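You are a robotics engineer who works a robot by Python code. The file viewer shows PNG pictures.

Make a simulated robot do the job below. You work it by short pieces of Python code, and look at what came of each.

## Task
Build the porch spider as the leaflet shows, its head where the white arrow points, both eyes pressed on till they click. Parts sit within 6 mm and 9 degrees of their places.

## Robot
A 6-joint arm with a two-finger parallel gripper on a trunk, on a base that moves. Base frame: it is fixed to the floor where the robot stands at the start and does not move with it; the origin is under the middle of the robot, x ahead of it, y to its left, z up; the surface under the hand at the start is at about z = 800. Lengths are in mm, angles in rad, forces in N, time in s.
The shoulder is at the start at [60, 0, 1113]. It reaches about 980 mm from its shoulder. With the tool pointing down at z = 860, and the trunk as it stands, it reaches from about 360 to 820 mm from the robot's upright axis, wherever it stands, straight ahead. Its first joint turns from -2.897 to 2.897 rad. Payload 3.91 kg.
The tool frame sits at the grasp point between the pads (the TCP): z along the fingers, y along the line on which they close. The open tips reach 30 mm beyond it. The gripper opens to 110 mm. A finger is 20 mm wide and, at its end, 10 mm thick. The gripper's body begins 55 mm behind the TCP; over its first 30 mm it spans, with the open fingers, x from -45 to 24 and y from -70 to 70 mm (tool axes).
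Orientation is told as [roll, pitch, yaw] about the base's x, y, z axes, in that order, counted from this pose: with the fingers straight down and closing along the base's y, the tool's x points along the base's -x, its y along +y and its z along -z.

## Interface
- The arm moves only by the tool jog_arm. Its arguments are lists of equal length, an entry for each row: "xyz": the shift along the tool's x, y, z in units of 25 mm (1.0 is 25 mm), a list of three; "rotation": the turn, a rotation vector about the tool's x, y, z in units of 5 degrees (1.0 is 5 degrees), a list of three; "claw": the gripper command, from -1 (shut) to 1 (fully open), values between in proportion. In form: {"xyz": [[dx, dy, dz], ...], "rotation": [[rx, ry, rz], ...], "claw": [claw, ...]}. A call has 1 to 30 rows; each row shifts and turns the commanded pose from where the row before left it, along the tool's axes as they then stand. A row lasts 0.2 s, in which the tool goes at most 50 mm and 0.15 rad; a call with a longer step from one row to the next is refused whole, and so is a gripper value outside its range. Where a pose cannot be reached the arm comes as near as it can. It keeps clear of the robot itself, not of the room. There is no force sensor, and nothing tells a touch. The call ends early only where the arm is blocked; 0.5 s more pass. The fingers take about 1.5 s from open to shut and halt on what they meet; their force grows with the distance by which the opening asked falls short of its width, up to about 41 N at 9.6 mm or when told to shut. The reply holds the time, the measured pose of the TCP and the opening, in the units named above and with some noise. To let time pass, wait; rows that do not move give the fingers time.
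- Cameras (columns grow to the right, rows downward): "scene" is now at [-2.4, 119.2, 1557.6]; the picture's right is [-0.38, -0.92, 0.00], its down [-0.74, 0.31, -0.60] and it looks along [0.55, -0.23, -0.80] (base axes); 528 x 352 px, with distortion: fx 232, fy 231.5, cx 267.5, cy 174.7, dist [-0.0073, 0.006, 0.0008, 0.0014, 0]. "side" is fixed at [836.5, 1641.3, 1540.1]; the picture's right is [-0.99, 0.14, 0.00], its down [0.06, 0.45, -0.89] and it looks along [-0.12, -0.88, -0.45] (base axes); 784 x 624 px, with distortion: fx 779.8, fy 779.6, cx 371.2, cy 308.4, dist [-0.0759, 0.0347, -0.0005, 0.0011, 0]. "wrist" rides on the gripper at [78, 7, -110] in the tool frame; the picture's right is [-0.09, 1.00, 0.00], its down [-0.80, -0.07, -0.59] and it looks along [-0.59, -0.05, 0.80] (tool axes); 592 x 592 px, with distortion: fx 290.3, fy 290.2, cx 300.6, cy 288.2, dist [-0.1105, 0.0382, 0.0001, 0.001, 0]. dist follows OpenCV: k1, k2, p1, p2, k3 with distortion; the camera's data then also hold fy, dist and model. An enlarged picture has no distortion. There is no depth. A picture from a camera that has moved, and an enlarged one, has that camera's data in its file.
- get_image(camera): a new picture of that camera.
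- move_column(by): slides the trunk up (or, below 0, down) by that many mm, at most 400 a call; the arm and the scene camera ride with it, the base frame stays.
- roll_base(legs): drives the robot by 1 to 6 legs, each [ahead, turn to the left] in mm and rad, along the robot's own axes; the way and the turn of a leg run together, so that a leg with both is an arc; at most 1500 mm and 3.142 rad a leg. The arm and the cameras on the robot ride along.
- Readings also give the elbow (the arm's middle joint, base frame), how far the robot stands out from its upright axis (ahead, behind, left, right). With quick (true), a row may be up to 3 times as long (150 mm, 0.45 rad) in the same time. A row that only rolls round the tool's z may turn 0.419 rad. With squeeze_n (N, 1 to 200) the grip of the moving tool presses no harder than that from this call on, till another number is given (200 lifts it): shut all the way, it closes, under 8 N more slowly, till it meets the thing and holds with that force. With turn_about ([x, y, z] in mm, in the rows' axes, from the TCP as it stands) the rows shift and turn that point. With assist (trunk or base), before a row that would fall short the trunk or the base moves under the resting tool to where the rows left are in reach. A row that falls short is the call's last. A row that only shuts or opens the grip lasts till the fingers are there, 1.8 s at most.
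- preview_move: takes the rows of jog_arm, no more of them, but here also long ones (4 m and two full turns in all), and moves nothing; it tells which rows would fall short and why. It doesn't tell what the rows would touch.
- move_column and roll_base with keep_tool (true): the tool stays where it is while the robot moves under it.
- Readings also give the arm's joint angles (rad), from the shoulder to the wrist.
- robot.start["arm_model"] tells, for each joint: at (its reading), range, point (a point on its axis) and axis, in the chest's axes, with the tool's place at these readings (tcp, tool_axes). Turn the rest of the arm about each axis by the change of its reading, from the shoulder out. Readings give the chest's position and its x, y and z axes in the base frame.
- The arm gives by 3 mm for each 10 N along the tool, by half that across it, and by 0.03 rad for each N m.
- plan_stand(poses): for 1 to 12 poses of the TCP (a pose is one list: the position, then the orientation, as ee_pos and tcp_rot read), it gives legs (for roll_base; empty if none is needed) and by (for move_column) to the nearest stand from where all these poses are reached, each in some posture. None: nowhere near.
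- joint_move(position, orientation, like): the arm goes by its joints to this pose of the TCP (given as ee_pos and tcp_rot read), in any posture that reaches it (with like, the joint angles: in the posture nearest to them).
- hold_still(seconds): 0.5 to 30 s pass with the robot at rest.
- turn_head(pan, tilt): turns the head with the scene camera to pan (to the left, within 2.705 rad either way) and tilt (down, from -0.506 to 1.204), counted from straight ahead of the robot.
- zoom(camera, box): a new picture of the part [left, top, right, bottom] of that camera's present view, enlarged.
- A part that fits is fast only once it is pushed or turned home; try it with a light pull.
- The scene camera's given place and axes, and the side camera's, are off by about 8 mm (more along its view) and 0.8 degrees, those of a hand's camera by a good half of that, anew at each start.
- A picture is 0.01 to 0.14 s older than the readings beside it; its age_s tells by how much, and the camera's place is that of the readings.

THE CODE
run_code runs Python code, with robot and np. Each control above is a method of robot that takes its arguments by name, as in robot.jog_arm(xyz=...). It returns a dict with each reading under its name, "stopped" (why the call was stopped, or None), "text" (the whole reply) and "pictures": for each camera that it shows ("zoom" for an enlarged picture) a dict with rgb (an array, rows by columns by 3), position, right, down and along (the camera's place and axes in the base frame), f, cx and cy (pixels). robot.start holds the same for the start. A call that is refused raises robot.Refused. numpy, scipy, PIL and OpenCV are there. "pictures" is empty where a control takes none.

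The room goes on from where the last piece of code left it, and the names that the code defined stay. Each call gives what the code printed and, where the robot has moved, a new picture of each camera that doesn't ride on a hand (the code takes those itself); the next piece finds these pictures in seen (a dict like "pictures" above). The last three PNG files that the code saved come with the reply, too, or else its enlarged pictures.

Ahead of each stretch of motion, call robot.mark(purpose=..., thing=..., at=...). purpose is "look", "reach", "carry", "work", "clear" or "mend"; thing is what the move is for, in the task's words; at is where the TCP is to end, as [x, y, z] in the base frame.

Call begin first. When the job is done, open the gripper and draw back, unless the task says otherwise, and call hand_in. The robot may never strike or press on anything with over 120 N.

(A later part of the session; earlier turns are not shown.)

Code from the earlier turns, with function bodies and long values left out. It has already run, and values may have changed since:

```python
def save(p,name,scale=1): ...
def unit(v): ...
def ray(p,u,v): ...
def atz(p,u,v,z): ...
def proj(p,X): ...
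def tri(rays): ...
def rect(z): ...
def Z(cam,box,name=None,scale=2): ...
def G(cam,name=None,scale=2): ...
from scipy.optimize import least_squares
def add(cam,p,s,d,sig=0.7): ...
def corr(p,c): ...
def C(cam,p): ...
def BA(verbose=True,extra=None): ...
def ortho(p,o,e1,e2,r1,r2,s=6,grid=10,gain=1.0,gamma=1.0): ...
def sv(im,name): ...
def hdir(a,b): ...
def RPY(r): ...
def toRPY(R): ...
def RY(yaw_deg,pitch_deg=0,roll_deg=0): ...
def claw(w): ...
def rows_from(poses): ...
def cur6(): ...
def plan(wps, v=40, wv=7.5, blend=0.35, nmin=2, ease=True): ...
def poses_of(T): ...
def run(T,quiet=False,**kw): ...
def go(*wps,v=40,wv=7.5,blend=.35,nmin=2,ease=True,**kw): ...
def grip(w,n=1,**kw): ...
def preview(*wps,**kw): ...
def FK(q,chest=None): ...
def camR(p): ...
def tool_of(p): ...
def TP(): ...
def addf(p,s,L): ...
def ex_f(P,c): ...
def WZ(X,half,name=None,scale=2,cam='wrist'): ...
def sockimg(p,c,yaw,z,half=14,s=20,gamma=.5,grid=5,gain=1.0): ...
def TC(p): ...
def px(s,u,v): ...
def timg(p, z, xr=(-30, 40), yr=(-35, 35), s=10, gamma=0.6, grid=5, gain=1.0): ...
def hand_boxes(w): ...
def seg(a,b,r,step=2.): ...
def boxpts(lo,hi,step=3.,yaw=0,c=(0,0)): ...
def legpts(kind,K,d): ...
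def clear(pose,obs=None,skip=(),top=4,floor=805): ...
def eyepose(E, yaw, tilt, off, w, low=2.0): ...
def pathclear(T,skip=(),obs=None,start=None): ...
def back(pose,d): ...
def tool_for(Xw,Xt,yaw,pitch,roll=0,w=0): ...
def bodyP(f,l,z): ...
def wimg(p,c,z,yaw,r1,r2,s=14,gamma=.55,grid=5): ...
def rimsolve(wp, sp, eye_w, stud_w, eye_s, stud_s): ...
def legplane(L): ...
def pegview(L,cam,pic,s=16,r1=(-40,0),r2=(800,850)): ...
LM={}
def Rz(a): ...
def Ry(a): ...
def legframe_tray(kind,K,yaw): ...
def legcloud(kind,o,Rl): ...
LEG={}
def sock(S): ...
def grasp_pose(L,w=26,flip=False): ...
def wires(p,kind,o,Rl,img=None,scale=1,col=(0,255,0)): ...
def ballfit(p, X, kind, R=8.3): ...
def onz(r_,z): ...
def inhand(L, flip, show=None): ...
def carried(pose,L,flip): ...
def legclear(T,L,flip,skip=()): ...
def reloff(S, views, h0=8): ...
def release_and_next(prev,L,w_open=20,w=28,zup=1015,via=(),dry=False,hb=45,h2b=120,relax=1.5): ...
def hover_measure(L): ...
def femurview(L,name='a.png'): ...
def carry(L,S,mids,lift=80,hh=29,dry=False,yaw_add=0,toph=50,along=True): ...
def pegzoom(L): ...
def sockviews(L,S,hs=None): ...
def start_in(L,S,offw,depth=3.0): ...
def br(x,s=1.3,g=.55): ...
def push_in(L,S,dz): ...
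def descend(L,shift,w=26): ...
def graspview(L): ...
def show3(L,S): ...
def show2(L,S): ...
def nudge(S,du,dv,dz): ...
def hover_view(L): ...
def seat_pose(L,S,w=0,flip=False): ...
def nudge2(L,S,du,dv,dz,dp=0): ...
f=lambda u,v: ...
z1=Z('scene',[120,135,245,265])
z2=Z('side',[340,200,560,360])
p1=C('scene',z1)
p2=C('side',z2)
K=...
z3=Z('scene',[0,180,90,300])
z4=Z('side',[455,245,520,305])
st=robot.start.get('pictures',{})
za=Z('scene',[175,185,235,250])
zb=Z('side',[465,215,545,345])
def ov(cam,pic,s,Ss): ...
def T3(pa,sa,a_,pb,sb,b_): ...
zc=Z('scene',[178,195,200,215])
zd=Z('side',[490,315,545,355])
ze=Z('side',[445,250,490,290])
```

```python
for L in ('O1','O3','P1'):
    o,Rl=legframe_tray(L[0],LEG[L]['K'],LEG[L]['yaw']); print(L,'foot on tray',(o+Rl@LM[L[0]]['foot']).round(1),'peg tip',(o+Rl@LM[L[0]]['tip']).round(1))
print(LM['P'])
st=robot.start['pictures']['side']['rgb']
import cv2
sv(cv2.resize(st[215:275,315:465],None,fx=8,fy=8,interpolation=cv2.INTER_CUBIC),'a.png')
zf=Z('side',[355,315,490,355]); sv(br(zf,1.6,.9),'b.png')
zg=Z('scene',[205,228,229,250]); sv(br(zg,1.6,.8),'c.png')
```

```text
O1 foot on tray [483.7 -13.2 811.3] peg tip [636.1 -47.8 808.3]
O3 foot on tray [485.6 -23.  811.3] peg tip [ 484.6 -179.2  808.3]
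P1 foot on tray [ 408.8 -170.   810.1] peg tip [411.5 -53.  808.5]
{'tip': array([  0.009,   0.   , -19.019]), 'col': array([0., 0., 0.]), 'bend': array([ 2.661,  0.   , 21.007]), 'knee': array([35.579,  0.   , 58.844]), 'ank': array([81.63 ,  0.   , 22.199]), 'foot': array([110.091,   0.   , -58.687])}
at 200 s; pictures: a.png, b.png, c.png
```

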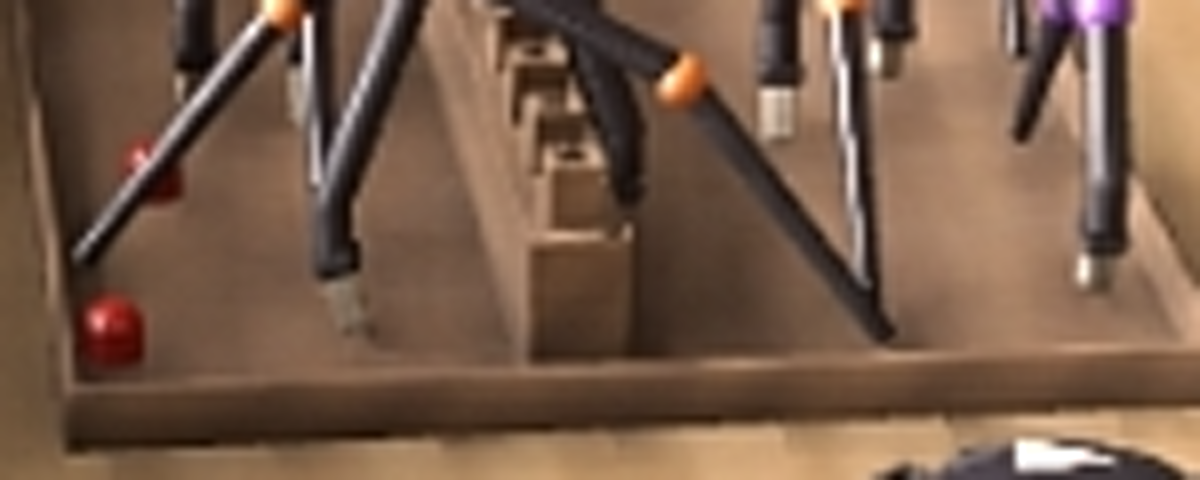

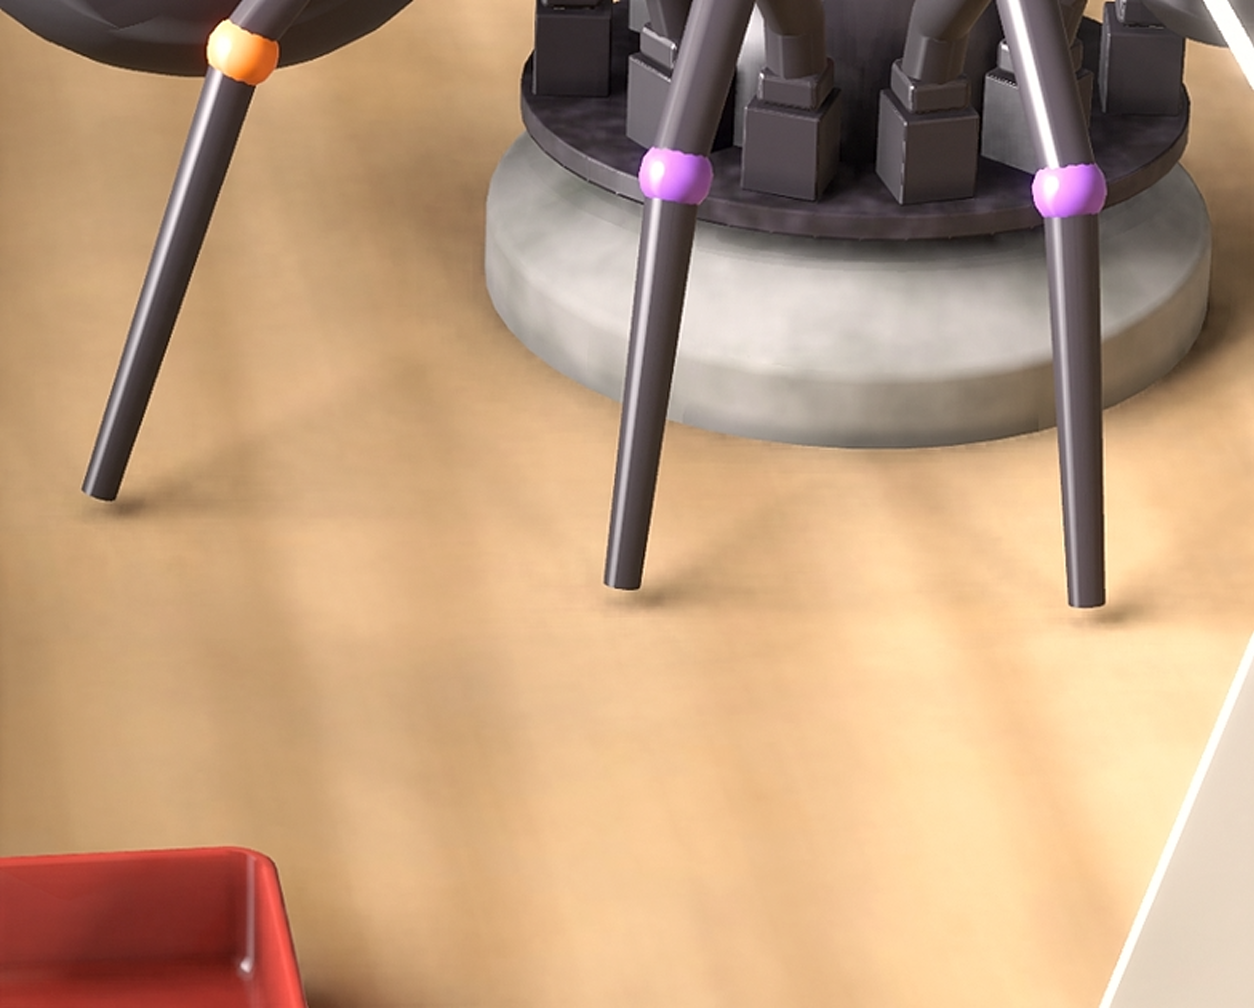

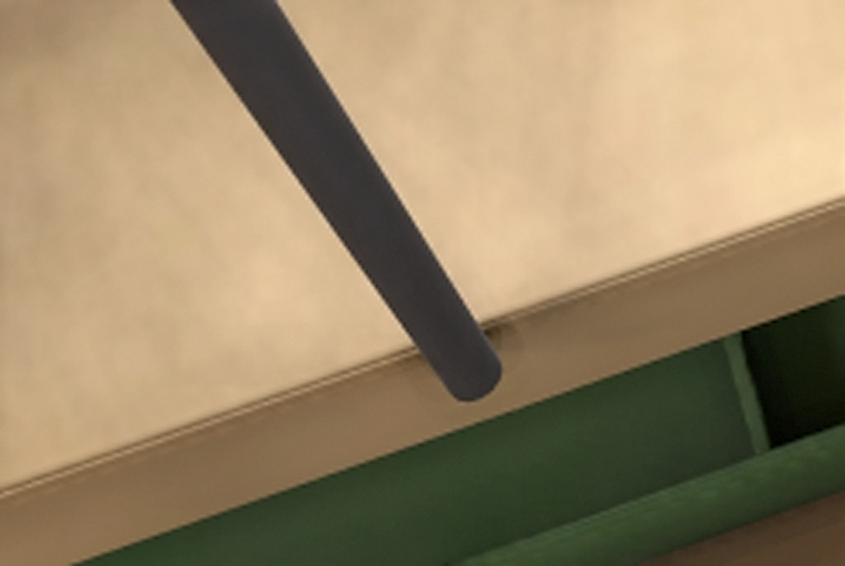

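Request:
hand_in()

```text
Handed in.
```

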